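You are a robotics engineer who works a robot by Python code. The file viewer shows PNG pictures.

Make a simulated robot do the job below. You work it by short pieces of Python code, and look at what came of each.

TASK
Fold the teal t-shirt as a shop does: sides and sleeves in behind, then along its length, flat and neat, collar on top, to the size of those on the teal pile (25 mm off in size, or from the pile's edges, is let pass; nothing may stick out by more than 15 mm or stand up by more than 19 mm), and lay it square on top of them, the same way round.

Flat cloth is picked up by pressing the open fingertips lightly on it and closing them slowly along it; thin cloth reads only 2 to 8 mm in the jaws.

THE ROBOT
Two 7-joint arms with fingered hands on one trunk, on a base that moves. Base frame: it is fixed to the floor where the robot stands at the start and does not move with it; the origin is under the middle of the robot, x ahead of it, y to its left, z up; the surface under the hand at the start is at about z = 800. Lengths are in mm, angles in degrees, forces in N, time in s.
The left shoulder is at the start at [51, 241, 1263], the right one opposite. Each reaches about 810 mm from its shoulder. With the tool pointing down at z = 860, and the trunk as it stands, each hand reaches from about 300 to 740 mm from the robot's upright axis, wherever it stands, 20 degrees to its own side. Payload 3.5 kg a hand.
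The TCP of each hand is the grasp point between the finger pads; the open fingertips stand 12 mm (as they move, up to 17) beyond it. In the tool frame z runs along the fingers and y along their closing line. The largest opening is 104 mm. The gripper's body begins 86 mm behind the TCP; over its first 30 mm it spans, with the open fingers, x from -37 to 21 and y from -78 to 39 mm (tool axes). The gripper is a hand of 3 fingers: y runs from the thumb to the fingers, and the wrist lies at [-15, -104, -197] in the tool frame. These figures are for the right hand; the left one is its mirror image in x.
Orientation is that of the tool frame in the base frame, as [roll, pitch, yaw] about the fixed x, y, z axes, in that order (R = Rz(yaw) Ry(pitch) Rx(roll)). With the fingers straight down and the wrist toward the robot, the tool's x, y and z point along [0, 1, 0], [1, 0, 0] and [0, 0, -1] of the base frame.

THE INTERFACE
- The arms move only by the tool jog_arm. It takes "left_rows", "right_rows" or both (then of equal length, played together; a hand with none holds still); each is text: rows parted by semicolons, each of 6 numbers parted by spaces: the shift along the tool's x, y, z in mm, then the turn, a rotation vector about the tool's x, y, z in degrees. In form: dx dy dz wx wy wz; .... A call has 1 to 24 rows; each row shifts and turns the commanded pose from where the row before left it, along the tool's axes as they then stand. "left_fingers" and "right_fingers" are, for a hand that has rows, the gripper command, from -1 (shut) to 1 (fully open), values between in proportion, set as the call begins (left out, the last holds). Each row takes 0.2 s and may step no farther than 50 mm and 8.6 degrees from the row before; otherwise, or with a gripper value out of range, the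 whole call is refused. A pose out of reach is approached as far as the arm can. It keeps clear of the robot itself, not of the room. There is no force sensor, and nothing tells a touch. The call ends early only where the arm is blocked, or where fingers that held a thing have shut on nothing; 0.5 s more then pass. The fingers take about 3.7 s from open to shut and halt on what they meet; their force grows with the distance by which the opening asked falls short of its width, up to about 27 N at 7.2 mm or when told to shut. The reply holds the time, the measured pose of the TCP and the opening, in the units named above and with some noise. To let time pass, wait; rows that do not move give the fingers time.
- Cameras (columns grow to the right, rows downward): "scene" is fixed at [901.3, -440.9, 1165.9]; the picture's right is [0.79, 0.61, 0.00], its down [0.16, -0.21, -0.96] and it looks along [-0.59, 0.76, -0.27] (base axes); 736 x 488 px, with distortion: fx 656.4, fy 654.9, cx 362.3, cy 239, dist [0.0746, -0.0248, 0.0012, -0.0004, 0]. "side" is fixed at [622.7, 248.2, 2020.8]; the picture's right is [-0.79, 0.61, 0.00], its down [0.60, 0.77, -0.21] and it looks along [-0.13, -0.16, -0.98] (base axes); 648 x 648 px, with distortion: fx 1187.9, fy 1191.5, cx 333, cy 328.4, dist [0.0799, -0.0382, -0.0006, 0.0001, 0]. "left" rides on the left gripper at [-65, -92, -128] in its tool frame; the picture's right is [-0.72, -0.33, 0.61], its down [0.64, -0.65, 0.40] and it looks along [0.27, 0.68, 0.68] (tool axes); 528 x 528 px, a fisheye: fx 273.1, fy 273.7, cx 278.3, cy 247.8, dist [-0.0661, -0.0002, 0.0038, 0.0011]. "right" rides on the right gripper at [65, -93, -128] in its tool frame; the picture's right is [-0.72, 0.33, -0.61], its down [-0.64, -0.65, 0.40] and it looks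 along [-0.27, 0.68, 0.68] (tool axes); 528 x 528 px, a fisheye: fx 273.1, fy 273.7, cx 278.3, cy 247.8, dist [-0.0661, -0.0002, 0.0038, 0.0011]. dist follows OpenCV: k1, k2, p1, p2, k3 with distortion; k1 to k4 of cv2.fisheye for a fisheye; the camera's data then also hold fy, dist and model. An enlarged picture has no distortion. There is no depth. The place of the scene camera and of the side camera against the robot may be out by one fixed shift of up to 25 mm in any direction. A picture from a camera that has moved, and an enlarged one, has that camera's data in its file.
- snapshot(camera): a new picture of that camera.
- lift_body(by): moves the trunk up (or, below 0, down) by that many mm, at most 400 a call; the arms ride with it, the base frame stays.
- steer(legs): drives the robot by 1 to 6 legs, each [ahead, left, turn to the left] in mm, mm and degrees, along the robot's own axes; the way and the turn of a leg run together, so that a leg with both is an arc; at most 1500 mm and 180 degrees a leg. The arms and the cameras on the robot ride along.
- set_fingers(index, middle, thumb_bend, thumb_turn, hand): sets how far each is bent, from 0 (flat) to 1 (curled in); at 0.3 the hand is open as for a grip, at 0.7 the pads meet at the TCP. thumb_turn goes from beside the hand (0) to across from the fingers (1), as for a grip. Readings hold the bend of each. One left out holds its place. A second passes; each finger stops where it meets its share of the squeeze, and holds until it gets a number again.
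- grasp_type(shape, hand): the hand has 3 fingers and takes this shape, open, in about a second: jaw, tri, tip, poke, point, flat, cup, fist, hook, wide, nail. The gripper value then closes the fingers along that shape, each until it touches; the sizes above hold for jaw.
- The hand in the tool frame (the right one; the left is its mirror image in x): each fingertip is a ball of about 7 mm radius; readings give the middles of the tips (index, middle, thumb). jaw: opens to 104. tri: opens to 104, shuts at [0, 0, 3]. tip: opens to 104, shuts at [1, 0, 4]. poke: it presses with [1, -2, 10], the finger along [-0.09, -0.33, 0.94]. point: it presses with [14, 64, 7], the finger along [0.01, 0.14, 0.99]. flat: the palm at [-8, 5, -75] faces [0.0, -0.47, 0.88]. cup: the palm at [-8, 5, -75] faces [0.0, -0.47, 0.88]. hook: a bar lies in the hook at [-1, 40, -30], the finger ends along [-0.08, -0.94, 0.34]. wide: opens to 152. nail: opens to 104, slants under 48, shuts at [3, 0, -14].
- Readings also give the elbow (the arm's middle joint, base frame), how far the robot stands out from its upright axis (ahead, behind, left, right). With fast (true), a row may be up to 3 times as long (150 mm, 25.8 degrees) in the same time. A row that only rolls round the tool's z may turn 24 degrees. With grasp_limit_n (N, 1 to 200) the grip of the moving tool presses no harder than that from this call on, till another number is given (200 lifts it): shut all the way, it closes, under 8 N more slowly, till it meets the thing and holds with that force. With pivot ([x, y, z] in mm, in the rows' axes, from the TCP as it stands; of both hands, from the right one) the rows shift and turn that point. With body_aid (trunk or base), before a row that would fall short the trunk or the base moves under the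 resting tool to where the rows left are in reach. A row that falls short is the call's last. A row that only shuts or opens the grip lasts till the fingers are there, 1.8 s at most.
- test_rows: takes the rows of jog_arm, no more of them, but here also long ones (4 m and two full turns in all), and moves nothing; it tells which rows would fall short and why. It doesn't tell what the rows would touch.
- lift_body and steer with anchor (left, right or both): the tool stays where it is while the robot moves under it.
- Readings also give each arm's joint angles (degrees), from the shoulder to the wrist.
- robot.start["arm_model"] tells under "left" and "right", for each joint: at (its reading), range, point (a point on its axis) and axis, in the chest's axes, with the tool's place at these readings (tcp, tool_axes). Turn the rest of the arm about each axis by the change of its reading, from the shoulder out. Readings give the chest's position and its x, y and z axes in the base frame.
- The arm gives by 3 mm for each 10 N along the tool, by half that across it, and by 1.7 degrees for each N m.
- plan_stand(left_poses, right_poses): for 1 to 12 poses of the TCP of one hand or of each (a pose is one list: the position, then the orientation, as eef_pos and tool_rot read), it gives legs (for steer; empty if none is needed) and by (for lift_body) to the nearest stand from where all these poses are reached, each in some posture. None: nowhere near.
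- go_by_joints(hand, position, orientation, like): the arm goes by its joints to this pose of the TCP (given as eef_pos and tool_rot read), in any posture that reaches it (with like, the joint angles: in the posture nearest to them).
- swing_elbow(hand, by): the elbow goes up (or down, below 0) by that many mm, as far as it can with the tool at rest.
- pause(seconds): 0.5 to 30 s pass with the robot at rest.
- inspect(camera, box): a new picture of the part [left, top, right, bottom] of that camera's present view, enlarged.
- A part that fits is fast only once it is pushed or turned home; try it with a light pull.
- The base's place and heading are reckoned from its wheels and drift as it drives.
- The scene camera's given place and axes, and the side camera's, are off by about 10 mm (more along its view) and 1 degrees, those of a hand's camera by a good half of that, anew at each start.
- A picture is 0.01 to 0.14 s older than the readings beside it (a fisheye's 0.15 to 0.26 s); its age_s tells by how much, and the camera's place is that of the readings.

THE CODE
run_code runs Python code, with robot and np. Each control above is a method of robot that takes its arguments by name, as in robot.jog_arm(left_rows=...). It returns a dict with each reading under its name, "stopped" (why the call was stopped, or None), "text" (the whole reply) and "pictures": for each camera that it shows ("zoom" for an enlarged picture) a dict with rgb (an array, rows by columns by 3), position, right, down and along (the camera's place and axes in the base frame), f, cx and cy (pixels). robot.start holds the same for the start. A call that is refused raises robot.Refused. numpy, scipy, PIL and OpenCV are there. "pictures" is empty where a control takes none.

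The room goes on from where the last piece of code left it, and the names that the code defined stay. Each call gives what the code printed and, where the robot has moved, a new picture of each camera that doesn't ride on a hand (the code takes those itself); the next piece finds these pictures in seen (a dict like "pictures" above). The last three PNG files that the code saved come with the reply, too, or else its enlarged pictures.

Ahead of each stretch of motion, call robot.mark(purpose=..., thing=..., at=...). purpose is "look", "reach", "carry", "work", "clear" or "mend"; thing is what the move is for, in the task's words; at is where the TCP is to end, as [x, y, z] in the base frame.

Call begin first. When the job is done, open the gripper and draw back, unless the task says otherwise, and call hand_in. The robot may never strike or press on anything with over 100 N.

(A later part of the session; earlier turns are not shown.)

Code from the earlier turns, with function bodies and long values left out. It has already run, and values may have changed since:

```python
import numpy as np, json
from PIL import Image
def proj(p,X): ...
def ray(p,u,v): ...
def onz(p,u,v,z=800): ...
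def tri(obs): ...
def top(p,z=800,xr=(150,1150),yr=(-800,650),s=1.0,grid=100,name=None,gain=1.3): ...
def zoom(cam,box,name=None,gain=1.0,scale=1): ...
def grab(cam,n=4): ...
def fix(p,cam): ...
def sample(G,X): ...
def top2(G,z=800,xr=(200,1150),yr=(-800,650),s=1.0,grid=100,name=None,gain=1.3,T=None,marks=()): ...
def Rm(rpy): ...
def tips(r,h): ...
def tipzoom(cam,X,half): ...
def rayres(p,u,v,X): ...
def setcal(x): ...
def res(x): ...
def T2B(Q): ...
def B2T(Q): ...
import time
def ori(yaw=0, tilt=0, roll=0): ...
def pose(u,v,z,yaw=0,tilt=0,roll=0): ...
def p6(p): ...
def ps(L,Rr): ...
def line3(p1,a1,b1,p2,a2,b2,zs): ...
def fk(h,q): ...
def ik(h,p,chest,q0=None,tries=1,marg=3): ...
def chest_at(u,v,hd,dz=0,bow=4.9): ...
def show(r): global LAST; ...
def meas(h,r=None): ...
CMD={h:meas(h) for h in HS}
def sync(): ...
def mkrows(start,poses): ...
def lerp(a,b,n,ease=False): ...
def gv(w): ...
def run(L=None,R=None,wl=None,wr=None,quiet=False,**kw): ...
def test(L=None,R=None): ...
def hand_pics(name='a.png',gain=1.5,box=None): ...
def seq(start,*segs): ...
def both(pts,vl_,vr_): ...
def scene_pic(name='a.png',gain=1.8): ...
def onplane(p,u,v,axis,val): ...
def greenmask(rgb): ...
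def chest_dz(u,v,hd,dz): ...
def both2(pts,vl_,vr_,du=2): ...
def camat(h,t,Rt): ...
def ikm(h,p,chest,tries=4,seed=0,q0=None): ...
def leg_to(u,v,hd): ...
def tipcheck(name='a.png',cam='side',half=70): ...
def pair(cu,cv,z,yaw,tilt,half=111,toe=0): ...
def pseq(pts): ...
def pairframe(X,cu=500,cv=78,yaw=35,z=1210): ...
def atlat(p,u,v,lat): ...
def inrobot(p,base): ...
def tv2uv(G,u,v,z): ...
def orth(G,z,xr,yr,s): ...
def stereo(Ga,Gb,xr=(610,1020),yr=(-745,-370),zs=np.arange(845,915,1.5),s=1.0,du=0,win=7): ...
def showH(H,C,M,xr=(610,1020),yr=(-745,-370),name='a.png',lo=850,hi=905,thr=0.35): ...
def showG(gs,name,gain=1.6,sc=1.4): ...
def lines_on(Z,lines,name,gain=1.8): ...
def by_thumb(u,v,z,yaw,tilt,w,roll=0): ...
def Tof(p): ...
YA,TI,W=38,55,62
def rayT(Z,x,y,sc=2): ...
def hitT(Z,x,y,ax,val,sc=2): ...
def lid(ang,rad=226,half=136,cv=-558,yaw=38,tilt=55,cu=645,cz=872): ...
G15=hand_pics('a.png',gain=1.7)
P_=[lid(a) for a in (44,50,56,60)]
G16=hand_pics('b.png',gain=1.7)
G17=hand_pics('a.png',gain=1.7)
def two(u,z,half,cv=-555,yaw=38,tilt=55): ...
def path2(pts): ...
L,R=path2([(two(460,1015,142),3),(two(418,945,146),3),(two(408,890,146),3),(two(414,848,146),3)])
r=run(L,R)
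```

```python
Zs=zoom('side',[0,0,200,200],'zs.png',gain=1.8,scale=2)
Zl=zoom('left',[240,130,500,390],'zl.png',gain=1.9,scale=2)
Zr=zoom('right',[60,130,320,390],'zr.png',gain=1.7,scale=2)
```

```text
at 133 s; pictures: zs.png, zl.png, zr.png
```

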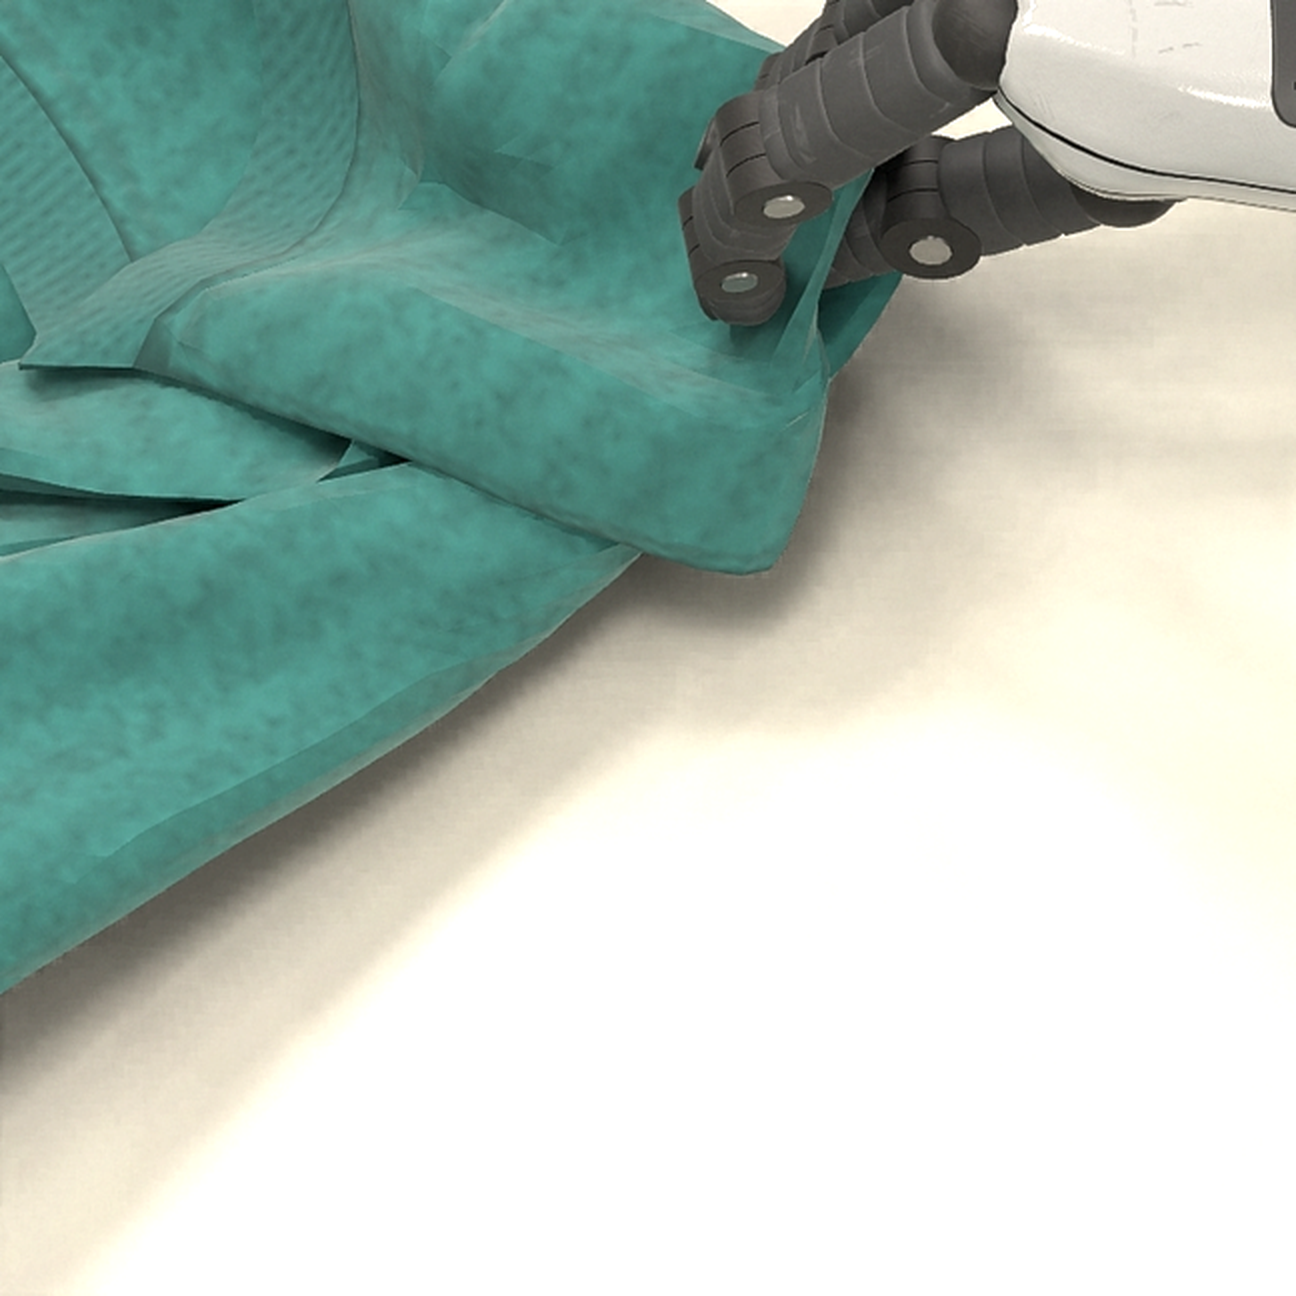

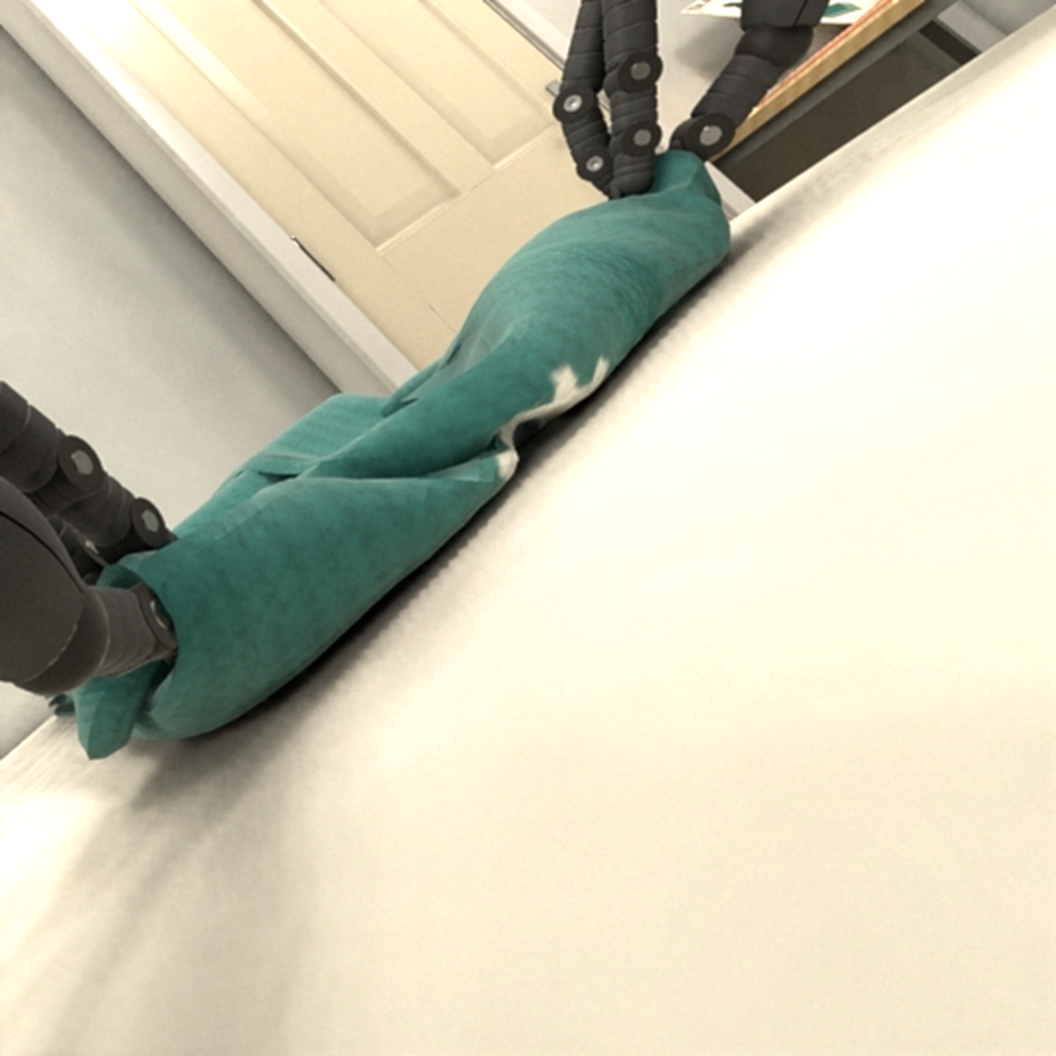

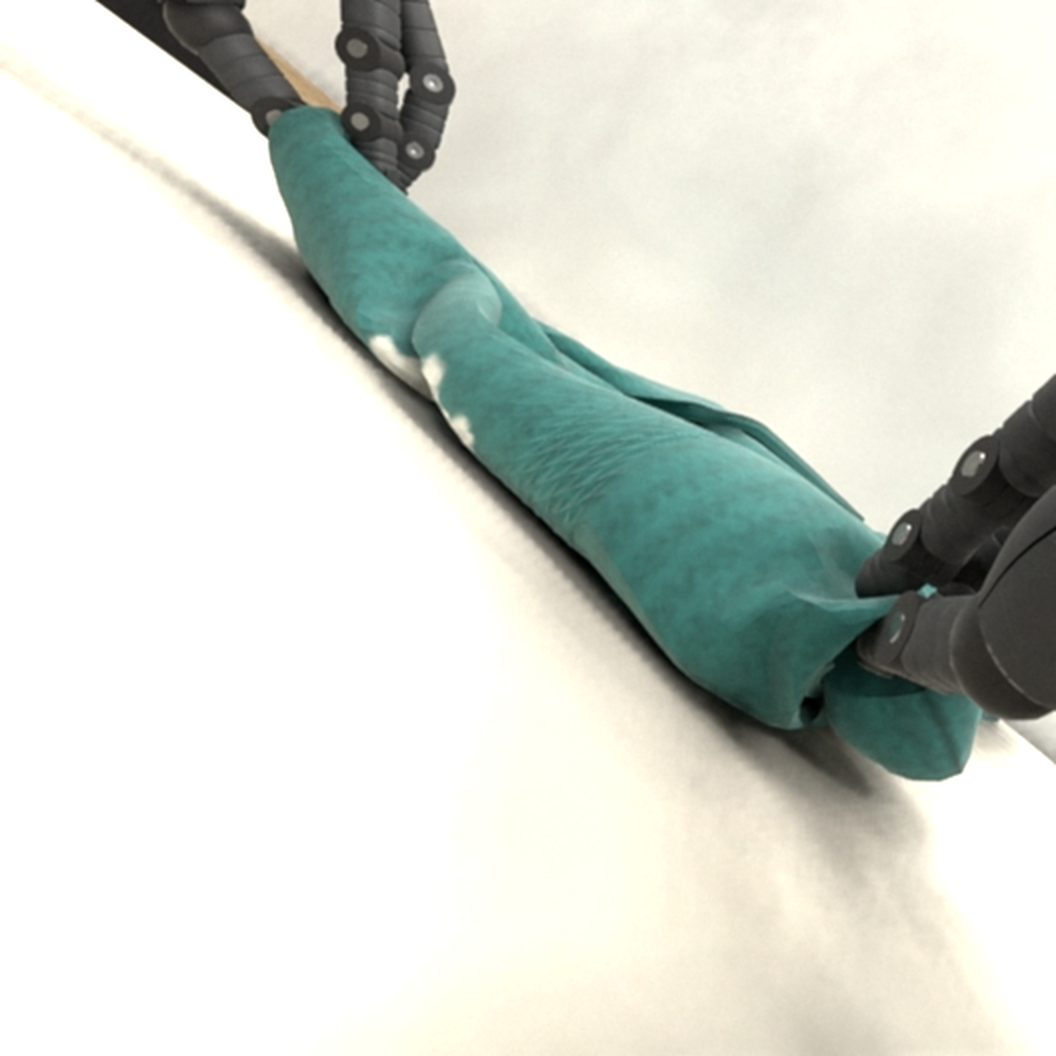

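```python
def triT(obs):
    A_=np.zeros((3,3)); b_=np.zeros(3)
    for Z,x,y,sc in obs:
        o,d=rayT(Z,x,y,sc); M_=np.eye(3)-np.outer(d,d); A_+=M_; b_+=M_@o
    X=np.linalg.solve(A_,b_)
    return np.round(X,0),[round(float(np.linalg.norm(np.cross(X-rayT(Z,x,y,sc)[0],rayT(Z,x,y,sc)[1]))),1) for Z,x,y,sc in obs]
print(Zs['rgb'].shape, Zl['rgb'].shape)
print('left corner',triT([(Zs,770,568,2),(Zl,95,755,2)]))
print('left middle fingertip side cam',hitT(Zs,735,315,2,846), np.round(B2T(CMD['left'][0]+CMD['left'][1]@np.array([11.8,1.2,4.5]))))
for nm_,xy in dict(corner=(775,565),edge_mid=(825,400),seam=(135,368),ribtip=(20,365),body_edge=(640,555),body_edge2=(0,990),ridge=(400,270)).items():
    print(nm_,[hitT(Zs,*xy,2,z_).tolist() for z_ in (815,835)])
for xy in [(940,778),(975,720),(830,720)]:
    print('right',xy,[hitT(Zr,*xy,2,z_).tolist() for z_ in (808,815,825)])
```

```text
(648, 648, 3) (528, 528, 3)
left corner (array([ 455., -368.,  809.]), [19.9, 19.9])
left middle fingertip side cam [ 438. -367.  846.] [ 425. -402.  846.]
corner [[457.0, -343.0, 815.0], [460.0, -334.0, 835.0]]
edge_mid [[431.0, -360.0, 815.0], [435.0, -350.0, 835.0]]
seam [[512.0, -443.0, 815.0], [514.0, -432.0, 835.0]]
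ribtip [[525.0, -456.0, 815.0], [527.0, -445.0, 835.0]]
body_edge [[472.0, -360.0, 815.0], [475.0, -351.0, 835.0]]
body_edge2 [[599.0, -374.0, 815.0], [599.0, -364.0, 835.0]]
ridge [[468.0, -426.0, 815.0], [471.0, -416.0, 835.0]]
right (940, 778) [[480.0, -724.0, 808.0], [438.0, -728.0, 815.0], [379.0, -734.0, 825.0]]
right (975, 720) [[742.0, -695.0, 808.0], [653.0, -704.0, 815.0], [526.0, -718.0, 825.0]]
right (830, 720) [[432.0, -697.0, 808.0], [399.0, -706.0, 815.0], [352.0, -719.0, 825.0]]
at 133 s; pictures: none, as the robot has not moved
```

```python
ims=[]
for G_ in (G15,G16,G17):
    row=[]
    for k in ['left','right']:
        row.append(np.array(top2(G_[k],z=862,xr=(600,1060),yr=(-780,-330),s=1.1,grid=50,T=T2B,name=None,gain=1.8)))
    ims.append(np.vstack(row))
Image.fromarray(np.hstack(ims)).save('a.png')
```

```text
Traceback (most recent call last):
  File "code83", line 5, in <module>
    row.append(np.array(top2(G_[k],z=862,xr=(600,1060),yr=(-780,-330),s=1.1,grid=50,T=T2B,name=None,gain=1.8)))
                        ~~~~^^^^^^^^^^^^^^^^^^^^^^^^^^^^^^^^^^^^^^^^^^^^^^^^^^^^^^^^^^^^^^^^^^^^^^^^^^^^^^^^^
  File "code4", line 30, in top2
    im=np.clip(sample(G,Q)*gain,0,255).astype(np.uint8); I=Image.fromarray(im)
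               ~~~~~~^^^^^
  File "code4", line 17, in sample
    b=fix(G['base'],G['cam']); uv=proj(b,X).astype(np.float32)
          ~^^^^^^^^
KeyError: 'base'
at 133 s; pictures: none, as the robot has not moved
```

```python
wrap=lambda G_,k:{'base':G_[k],'tiles':[],'cam':k}
ims=[]
for G_ in (G15,G16,G17):
    row=[]
    for k in ['left','right']:
        row.append(np.array(top2(wrap(G_,k),z=862,xr=(600,1060),yr=(-780,-330),s=1.1,grid=50,T=T2B,name=None,gain=1.8)))
    ims.append(np.vstack(row))
Image.fromarray(np.hstack(ims)).save('a.png')
```

```text
at 133 s; pictures: a.png
```

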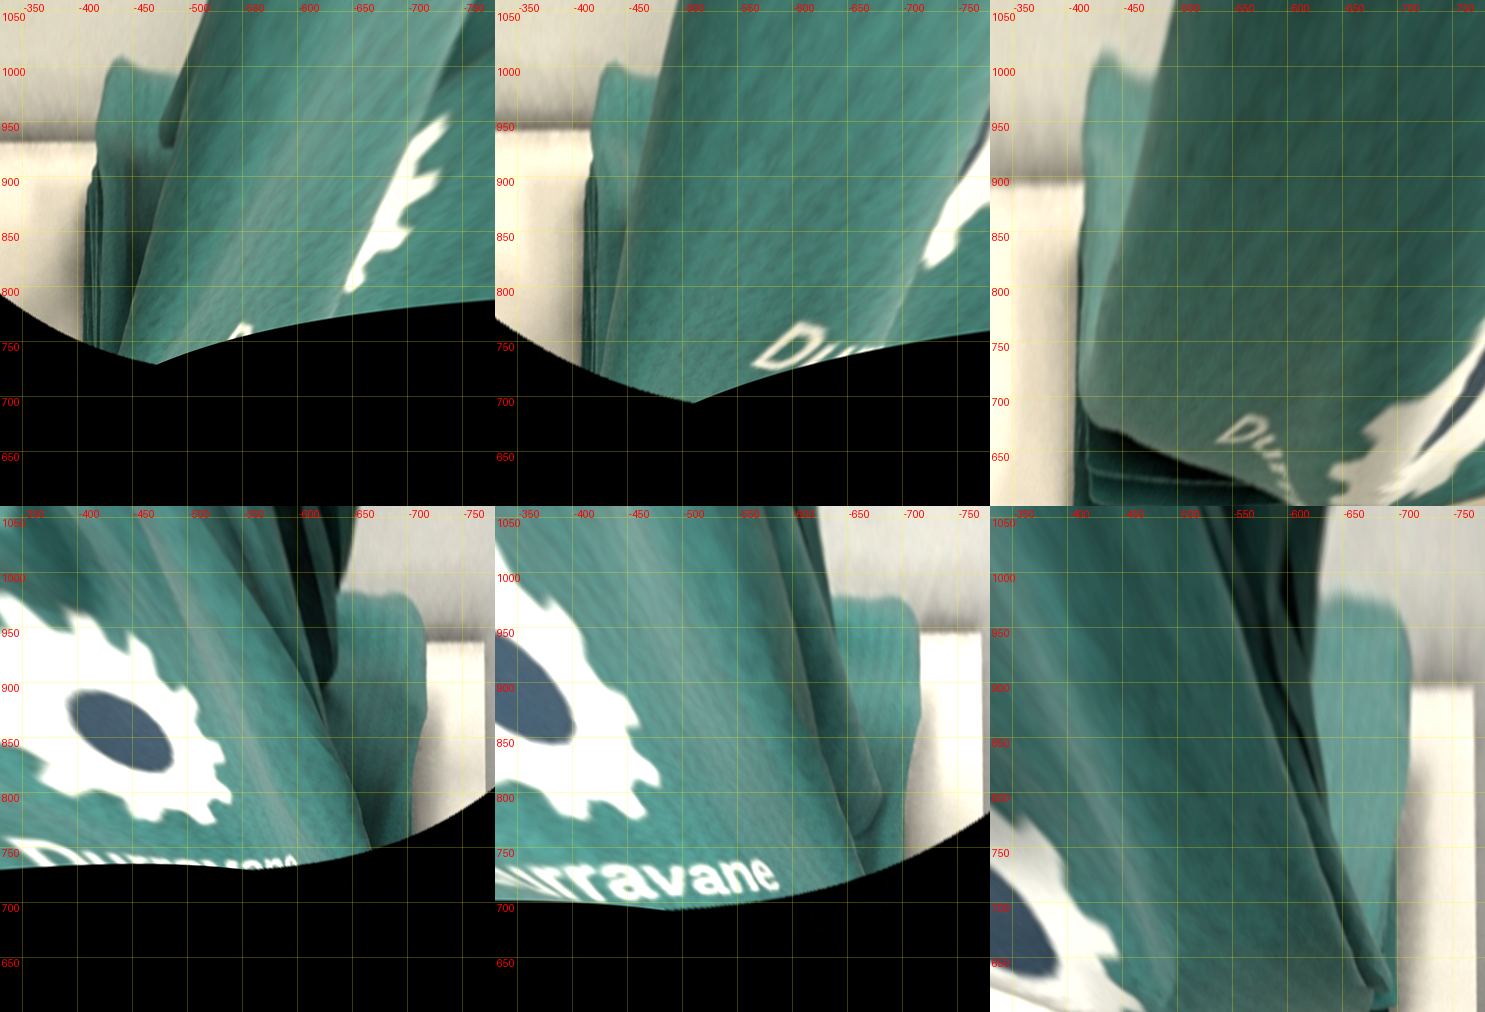

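```python
thumbT=lambda h,y:B2T(CMD[h][0]+CMD[h][1]@np.array([0,y,3.5]))
tl_,tr_=thumbT('left',-13),thumbT('right',-11); print(tl_,tr_)
print([hitT(Zl,95,755,0,u_).tolist() for u_ in (440,450,460)])
W2=28
la_=by_thumb(tl_[0],tl_[1],tl_[2]-2,-YA,TI,W2); ra_=by_thumb(tr_[0],tr_[1],tr_[2]-2,YA,TI,W2)
lb_=by_thumb(441,-400,826,-YA,TI,W2); rb_=by_thumb(445,-706,826,YA,TI,W2)
L=seq(CMD['left'],(la_,4),(lb_,4)); R=seq(CMD['right'],(ra_,4),(rb_,4))
r=run(L,R,wl=W2,wr=W2)
Zs=zoom('side',[0,0,200,200],'zs.png',gain=1.8,scale=1.5)
Zl=zoom('left',[220,200,420,400],'zl.png',gain=1.9,scale=2)
Zr=zoom('right',[130,200,330,400],'zr.png',gain=1.7,scale=2)
```

```text
[ 410.38345497 -406.17444535  835.3435059 ] [ 411.28742377 -703.11929682  836.98180999]
[[440.0, -384.0, 819.0], [450.0, -385.0, 818.0], [460.0, -386.0, 816.0]]
left T [ 447.9 -406.5  845.6] rot [125.0, -0.1, 57.3] w 27.4 q [22.9, 39.2, -38.3, 99.4, 23.3, 6.8, 15.3] elb [  49. -111.  917.] tips [[-5.5, 20.6, 4.4], [10.8, 21.8, 3.7], [0.0, -21.2, 2.5]]
right T [ 452.6 -699.5  845.3] rot [125.2, -0.1, 133.1] w 29.5 q [32.3, 49.5, -51.0, 95.3, 41.4, 16.5, 8.1] elb [  59. -983.  961.] tips [[6.0, 22.7, 2.5], [-10.9, 21.5, 4.3], [0.2, -21.1, 3.4]]
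stopped None t 135.3 base [-68.1, -539.0, 4.5] chest [ -53. -527. 1155.] bow 9.9 [-249.0, 505.0]
Traceback (most recent call last):
  File "code85", line 9, in <module>
    Zs=zoom('side',[0,0,200,200],'zs.png',gain=1.8,scale=1.5)
  File "code3", line 6, in zoom
    if scale!=1: I=I.resize((I.width*scale,I.height*scale),Image.LANCZOS)
                   ~~~~~~~~^^^^^^^^^^^^^^^^^^^^^^^^^^^^^^^^^^^^^^^^^^^^^^
TypeError: 'float' object cannot be interpreted as an integer
at 135 s; pictures: scene, side, 588_zoom.png
```

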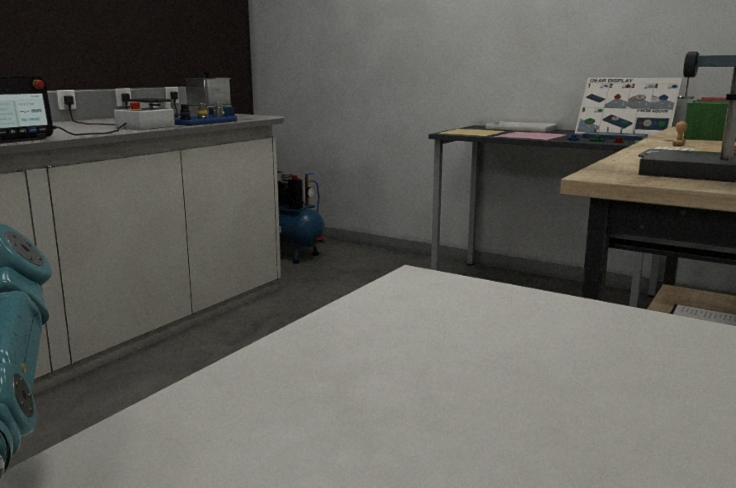

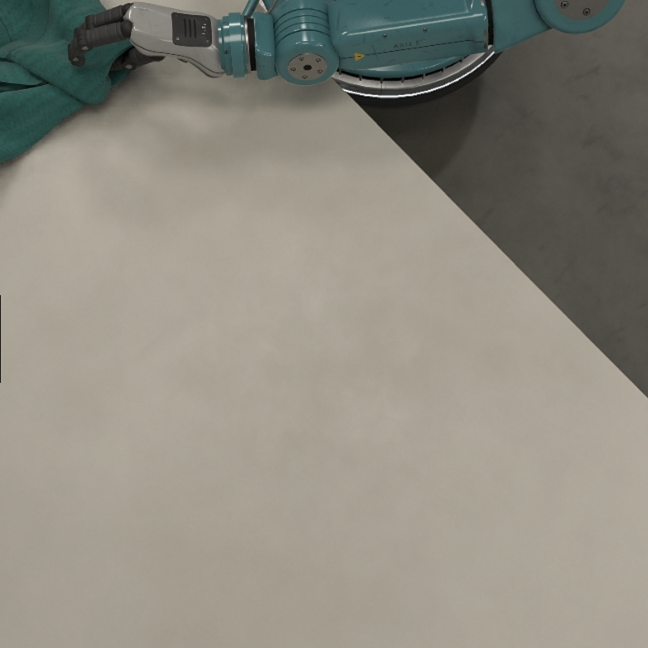

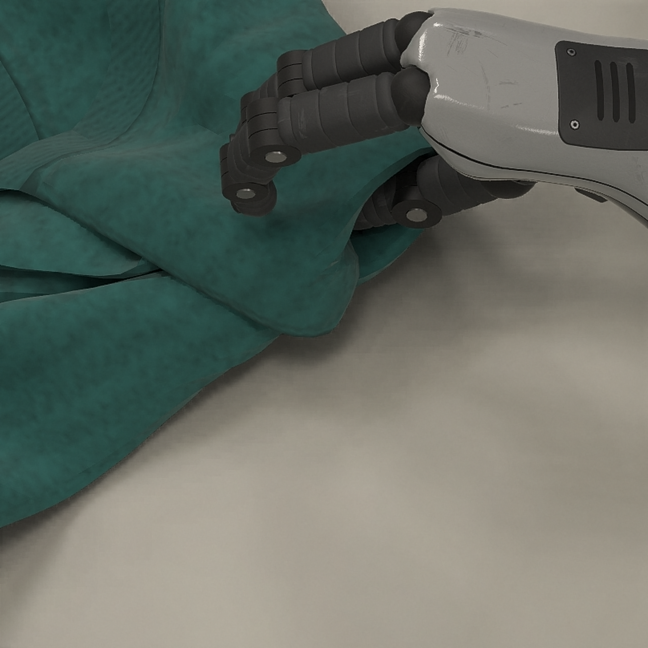

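```python
Zs=zoom('side',[0,0,200,200],'zs.png',gain=1.8,scale=2)
Zl=zoom('left',[220,200,420,400],'zl.png',gain=1.9,scale=2)
Zr=zoom('right',[130,200,330,400],'zr.png',gain=1.7,scale=2)
SO=np.array([13,35,0])
for nm_,xy in dict(corner=(660,665),edge=(715,540),seam=(70,390),mid=(380,560),tip=(510,400)).items():
    print(nm_,[(hitT(Zs,*xy,2,z_)-SO).tolist() for z_ in (820,835,860)])
print(np.round(B2T(CMD['left'][0]+CMD['left'][1]@np.array([10.8,21.8,3.7]))))
```

```text
corner [[470.0, -376.0, 820.0], [472.0, -369.0, 835.0], [475.0, -358.0, 860.0]]
edge [[449.0, -386.0, 820.0], [451.0, -379.0, 835.0], [455.0, -368.0, 860.0]]
seam [[510.0, -479.0, 820.0], [511.0, -471.0, 835.0], [514.0, -458.0, 860.0]]
mid [[492.0, -421.0, 820.0], [493.0, -414.0, 835.0], [496.0, -402.0, 860.0]]
tip [[458.0, -428.0, 820.0], [460.0, -421.0, 835.0], [463.0, -409.0, 860.0]]
[ 468. -407.  861.]
at 136 s; pictures: zs.png, zl.png, zr.png
```

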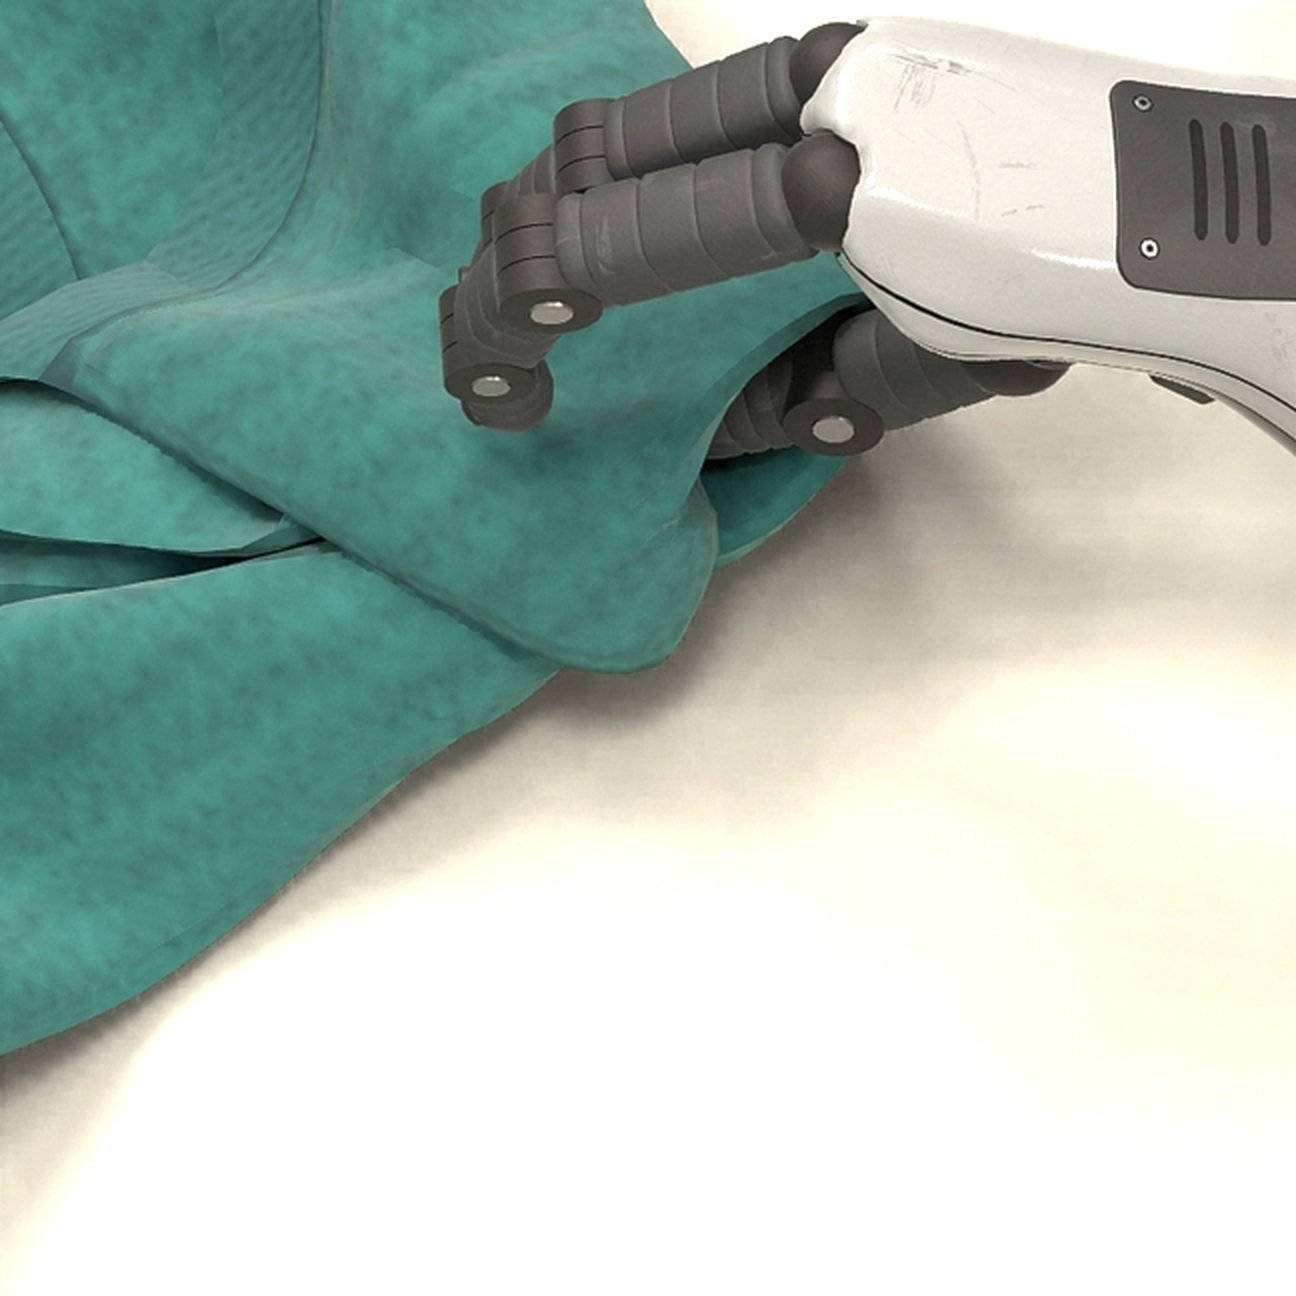

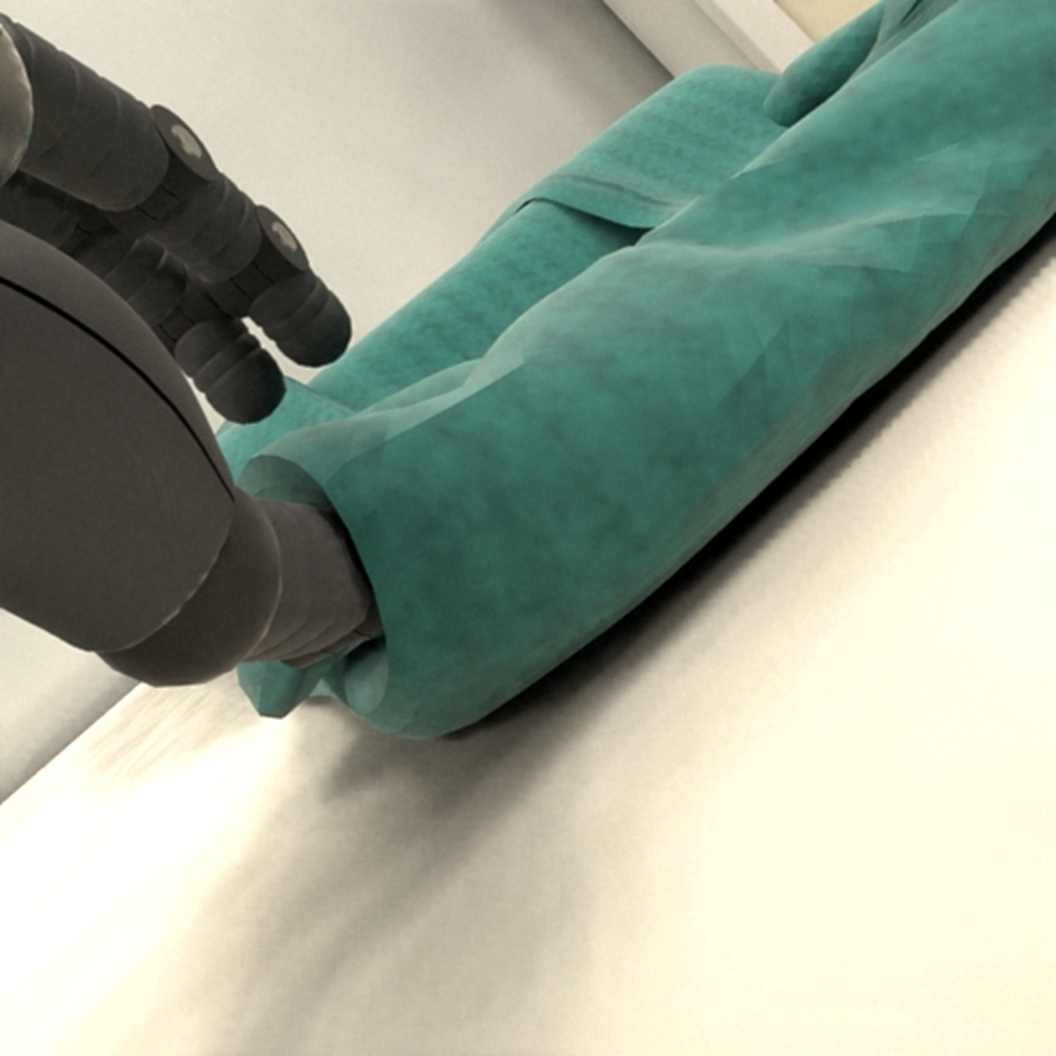

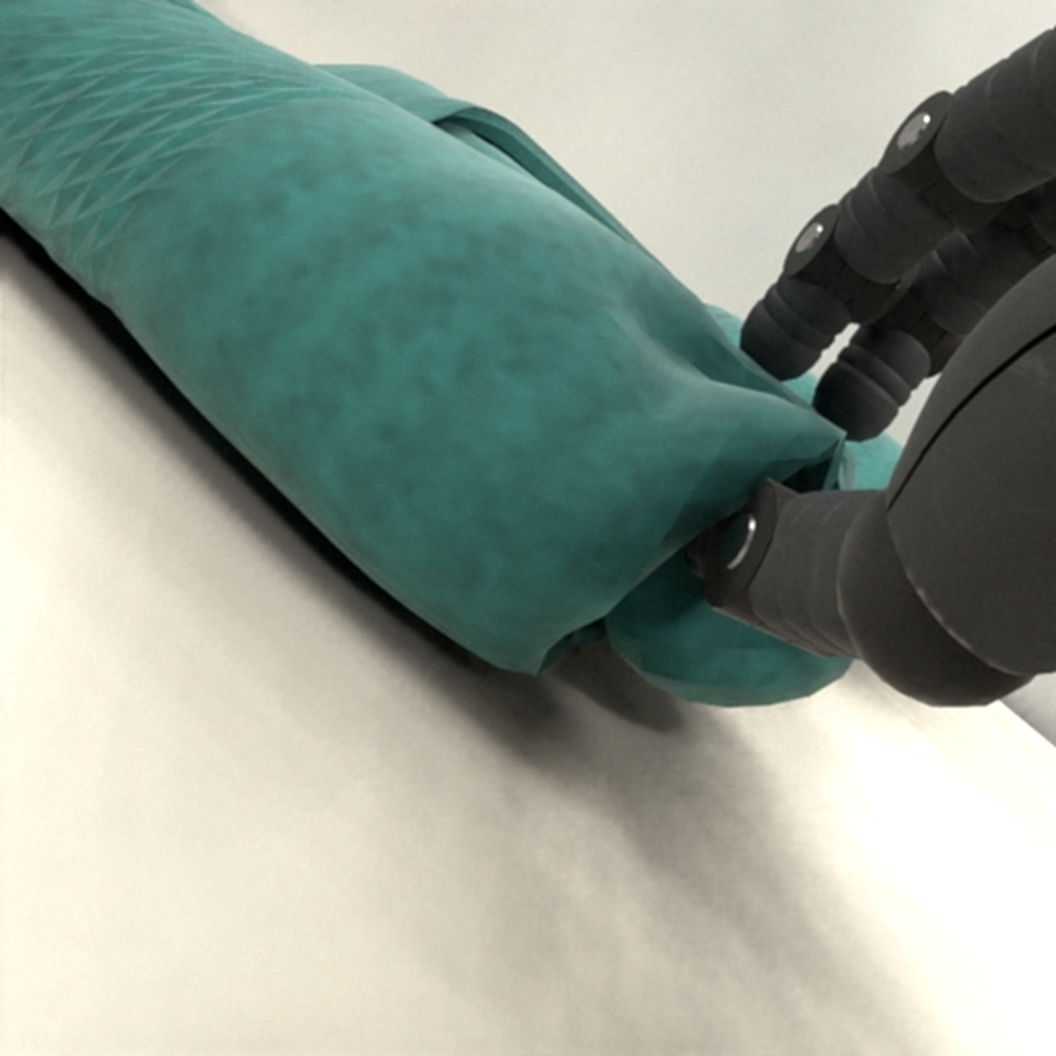

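```python
lc_=by_thumb(420,-402,838,-YA,TI,W2); rc_=by_thumb(420,-700,838,YA,TI,W2)
ld_=by_thumb(396,-402,852,-YA,TI,W2); rd_=by_thumb(396,-700,852,YA,TI,W2)
L=seq(CMD['left'],(lc_,2),(ld_,3)); R=seq(CMD['right'],(rc_,2),(rd_,3))
r=run(L,R)
Zs=zoom('side',[0,0,200,200],'zs.png',gain=1.8,scale=2)
G19=hand_pics('a.png',gain=1.7)
Zr=zoom('right',[130,200,330,400],'zr.png',gain=1.7,scale=2)
```

```text
left T [ 403.3 -408.5  871.5] rot [125.0, -0.1, 57.4] w 27.4 q [12.3, 40.4, -29.9, 113.0, 22.4, 0.1, 13.2] elb [   7. -103.  913.] tips [[-5.5, 20.6, 4.4], [10.8, 21.8, 3.7], [0.0, -21.2, 2.5]]
right T [ 404.1 -693.9  871.1] rot [125.2, -0.1, 133.1] w 26.2 q [17.4, 51.5, -36.7, 110.1, 44.8, 9.0, 0.2] elb [   9. -994.  955.] tips [[6.0, 21.2, 3.6], [-10.9, 21.5, 4.3], [-0.7, -22.2, 2.9]]
stopped None t 137.5 base [-68.1, -539.0, 4.5] chest [ -53. -527. 1155.] bow 9.9 [-249.0, 505.0]
at 138 s; pictures: scene, side, zs.png, a.png, zr.png
```

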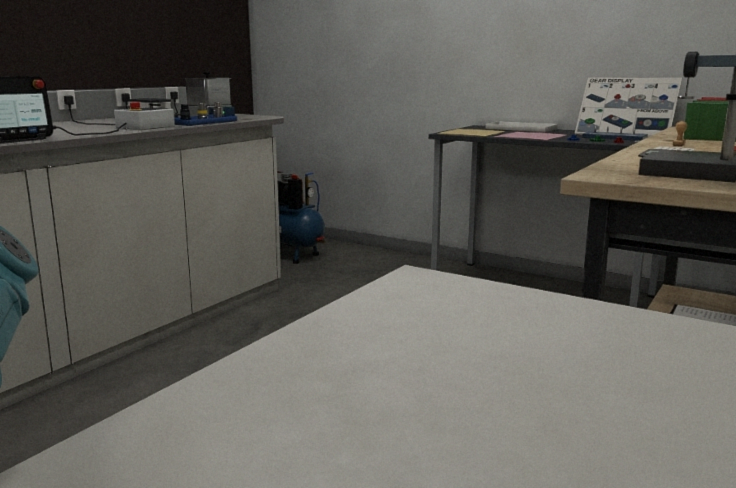

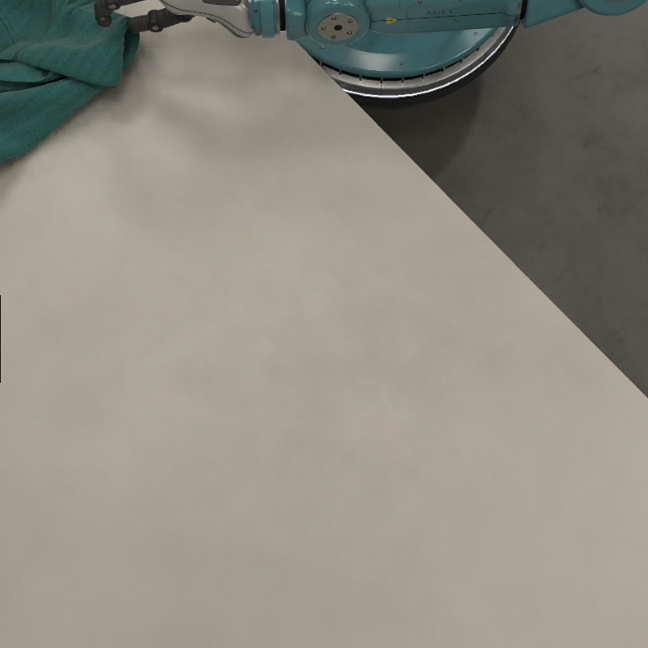

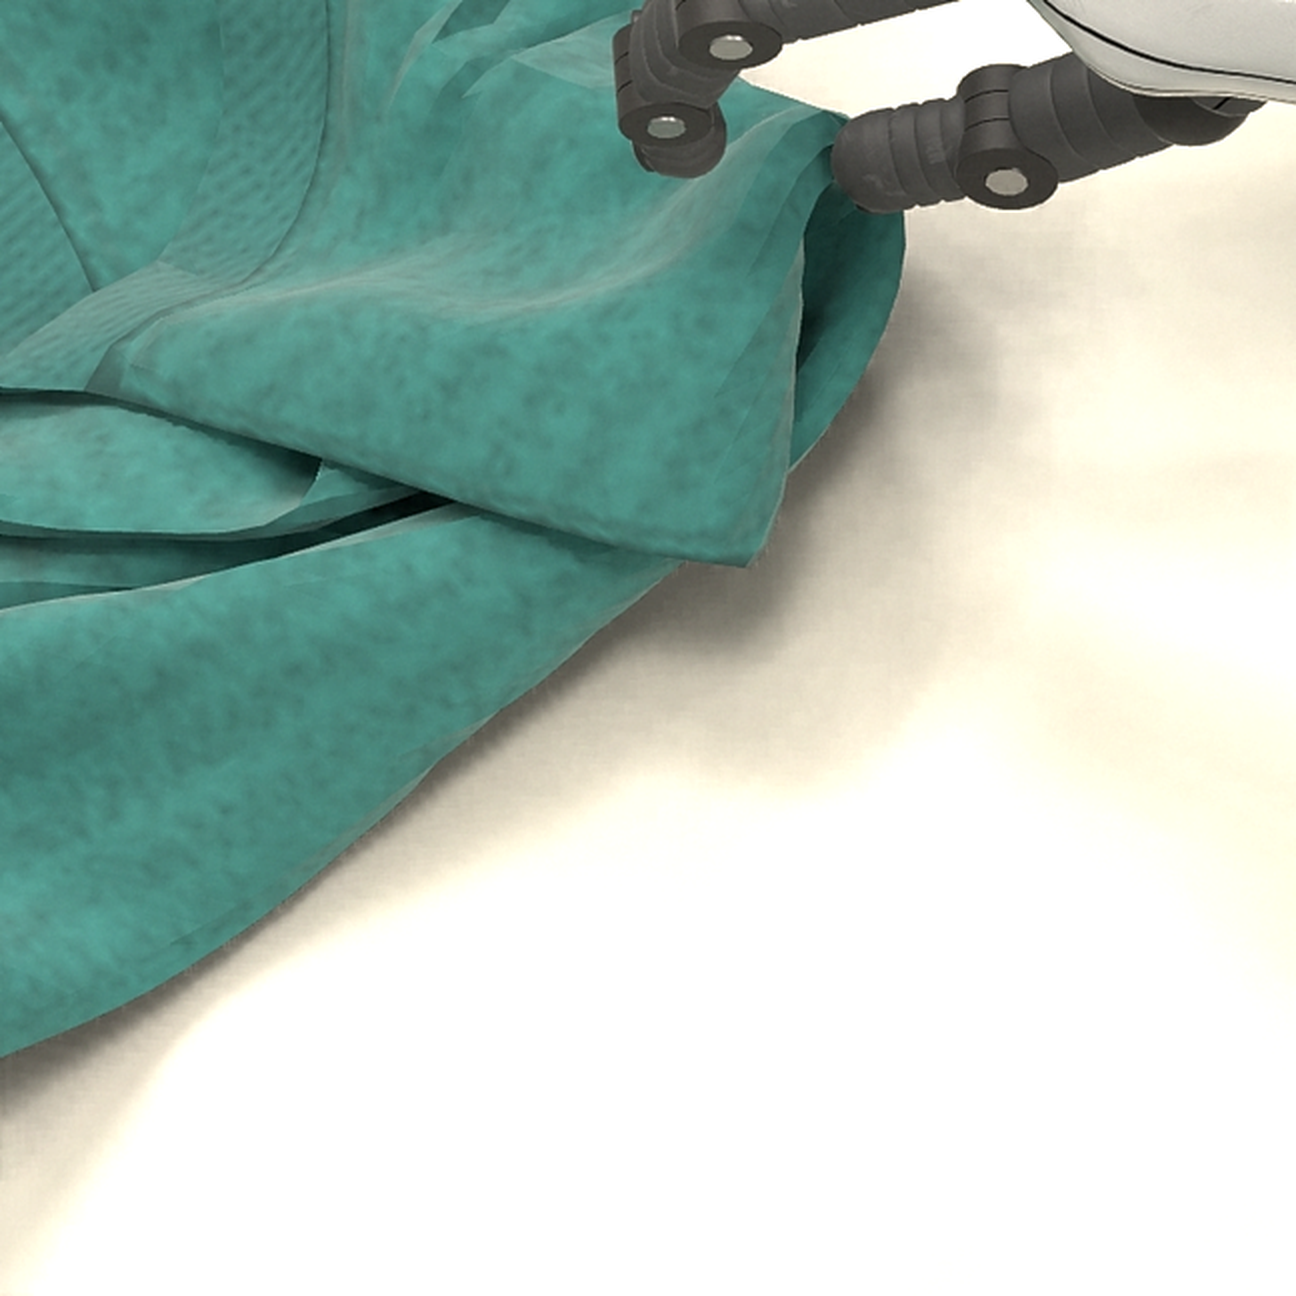

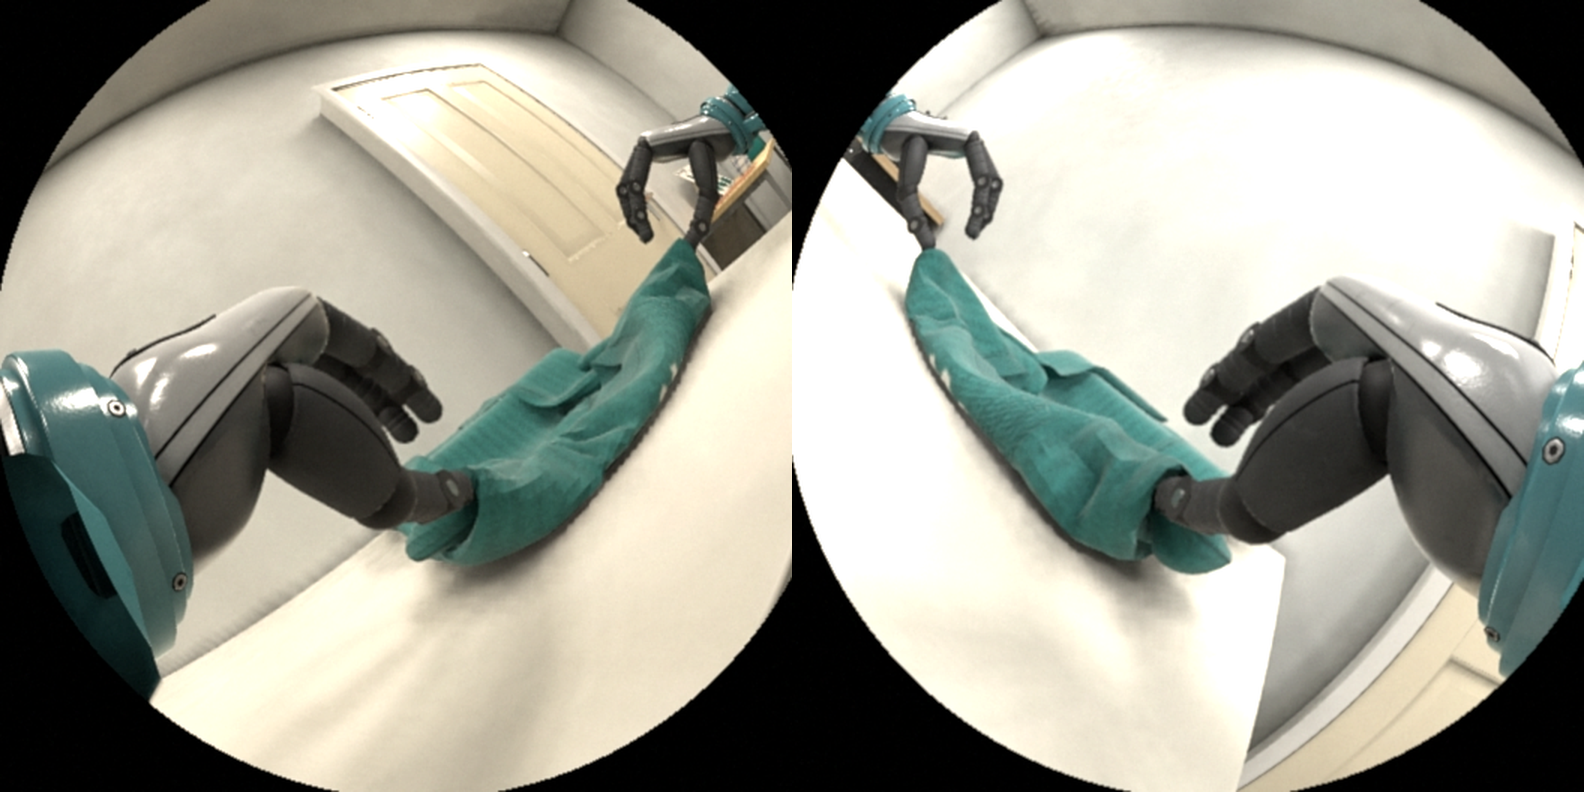

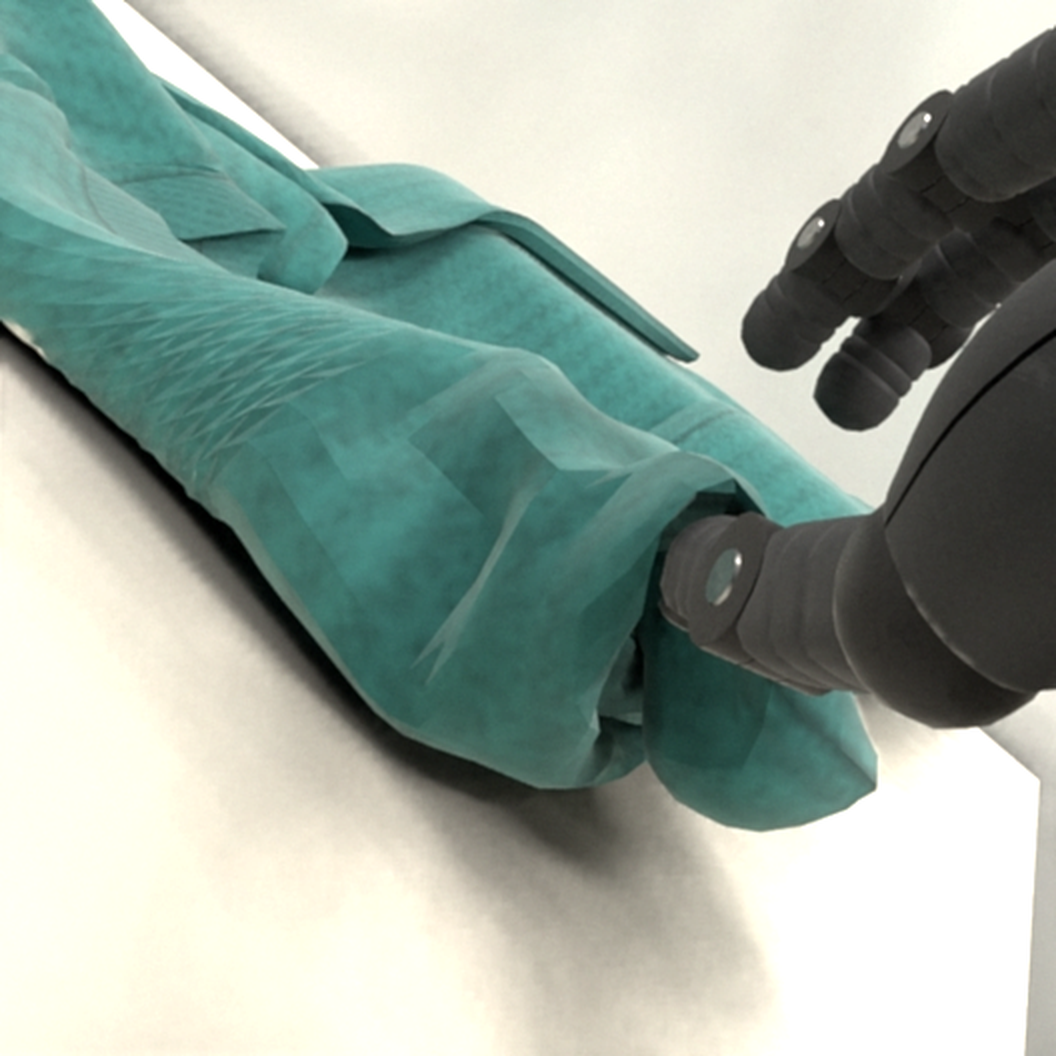

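```python
la_=pose(375,-385,915,-25,38); ra_=pose(375,-722,915,25,38)
lb_=pose(390,-385,935,-5,0); rb_=pose(390,-722,935,5,0)
L=seq(CMD['left'],(la_,3),(lb_,6)); R=seq(CMD['right'],(ra_,3),(rb_,6))
print(test(L,R))
r=run(L,R,wl=50,wr=50)
G20={k:grab(k,3) for k in ['left','right']}
showG([G20],'b.png',gain=1.6,sc=1.5)
ims=[np.array(top2(G20[k],z=825,xr=(270,760),yr=(-790,-330),s=1.6,grid=50,T=T2B,name=None,gain=1.8)) for k in ['left','right']]
Image.fromarray(np.hstack(ims)).save('a.png')
```

```text
every row is in reach
left fingertips at the last pose, as now bent (base frame): [[444.0, -355.0, 930.0], [445.0, -338.0, 930.0], [401.0, -349.0, 932.0]]
right fingertips at the last pose, as now bent (base frame): [[473.0, -674.0, 930.0], [476.0, -691.0, 930.0], [432.0, -688.0, 931.0]]
None
left T [ 389.6 -385.3  934.3] rot [-180.0, 0.1, 90.1] w 48.2 q [44.4, 14.6, -25.1, 123.4, 15.8, -112.8, 29.4] elb [ 158. -224.  923.] tips [[-6.3, 32.0, 4.1], [11.2, 32.0, 4.0], [0.2, -33.5, 2.6]]
right T [ 389.8 -721.8  934.4] rot [-179.7, 0.0, 100.2] w 47.8 q [42.6, 19.6, -18.7, 123.5, 21.8, -110.5, 24.7] elb [ 141. -862.  925.] tips [[5.8, 31.3, 4.4], [-10.8, 31.7, 3.6], [-1.1, -32.5, 2.7]]
stopped None t 140.1 base [-68.1, -539.0, 4.5] chest [ -53. -527. 1155.] bow 9.9 [-249.0, 505.0]
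at 140 s; pictures: scene, side, b.png, a.png
```

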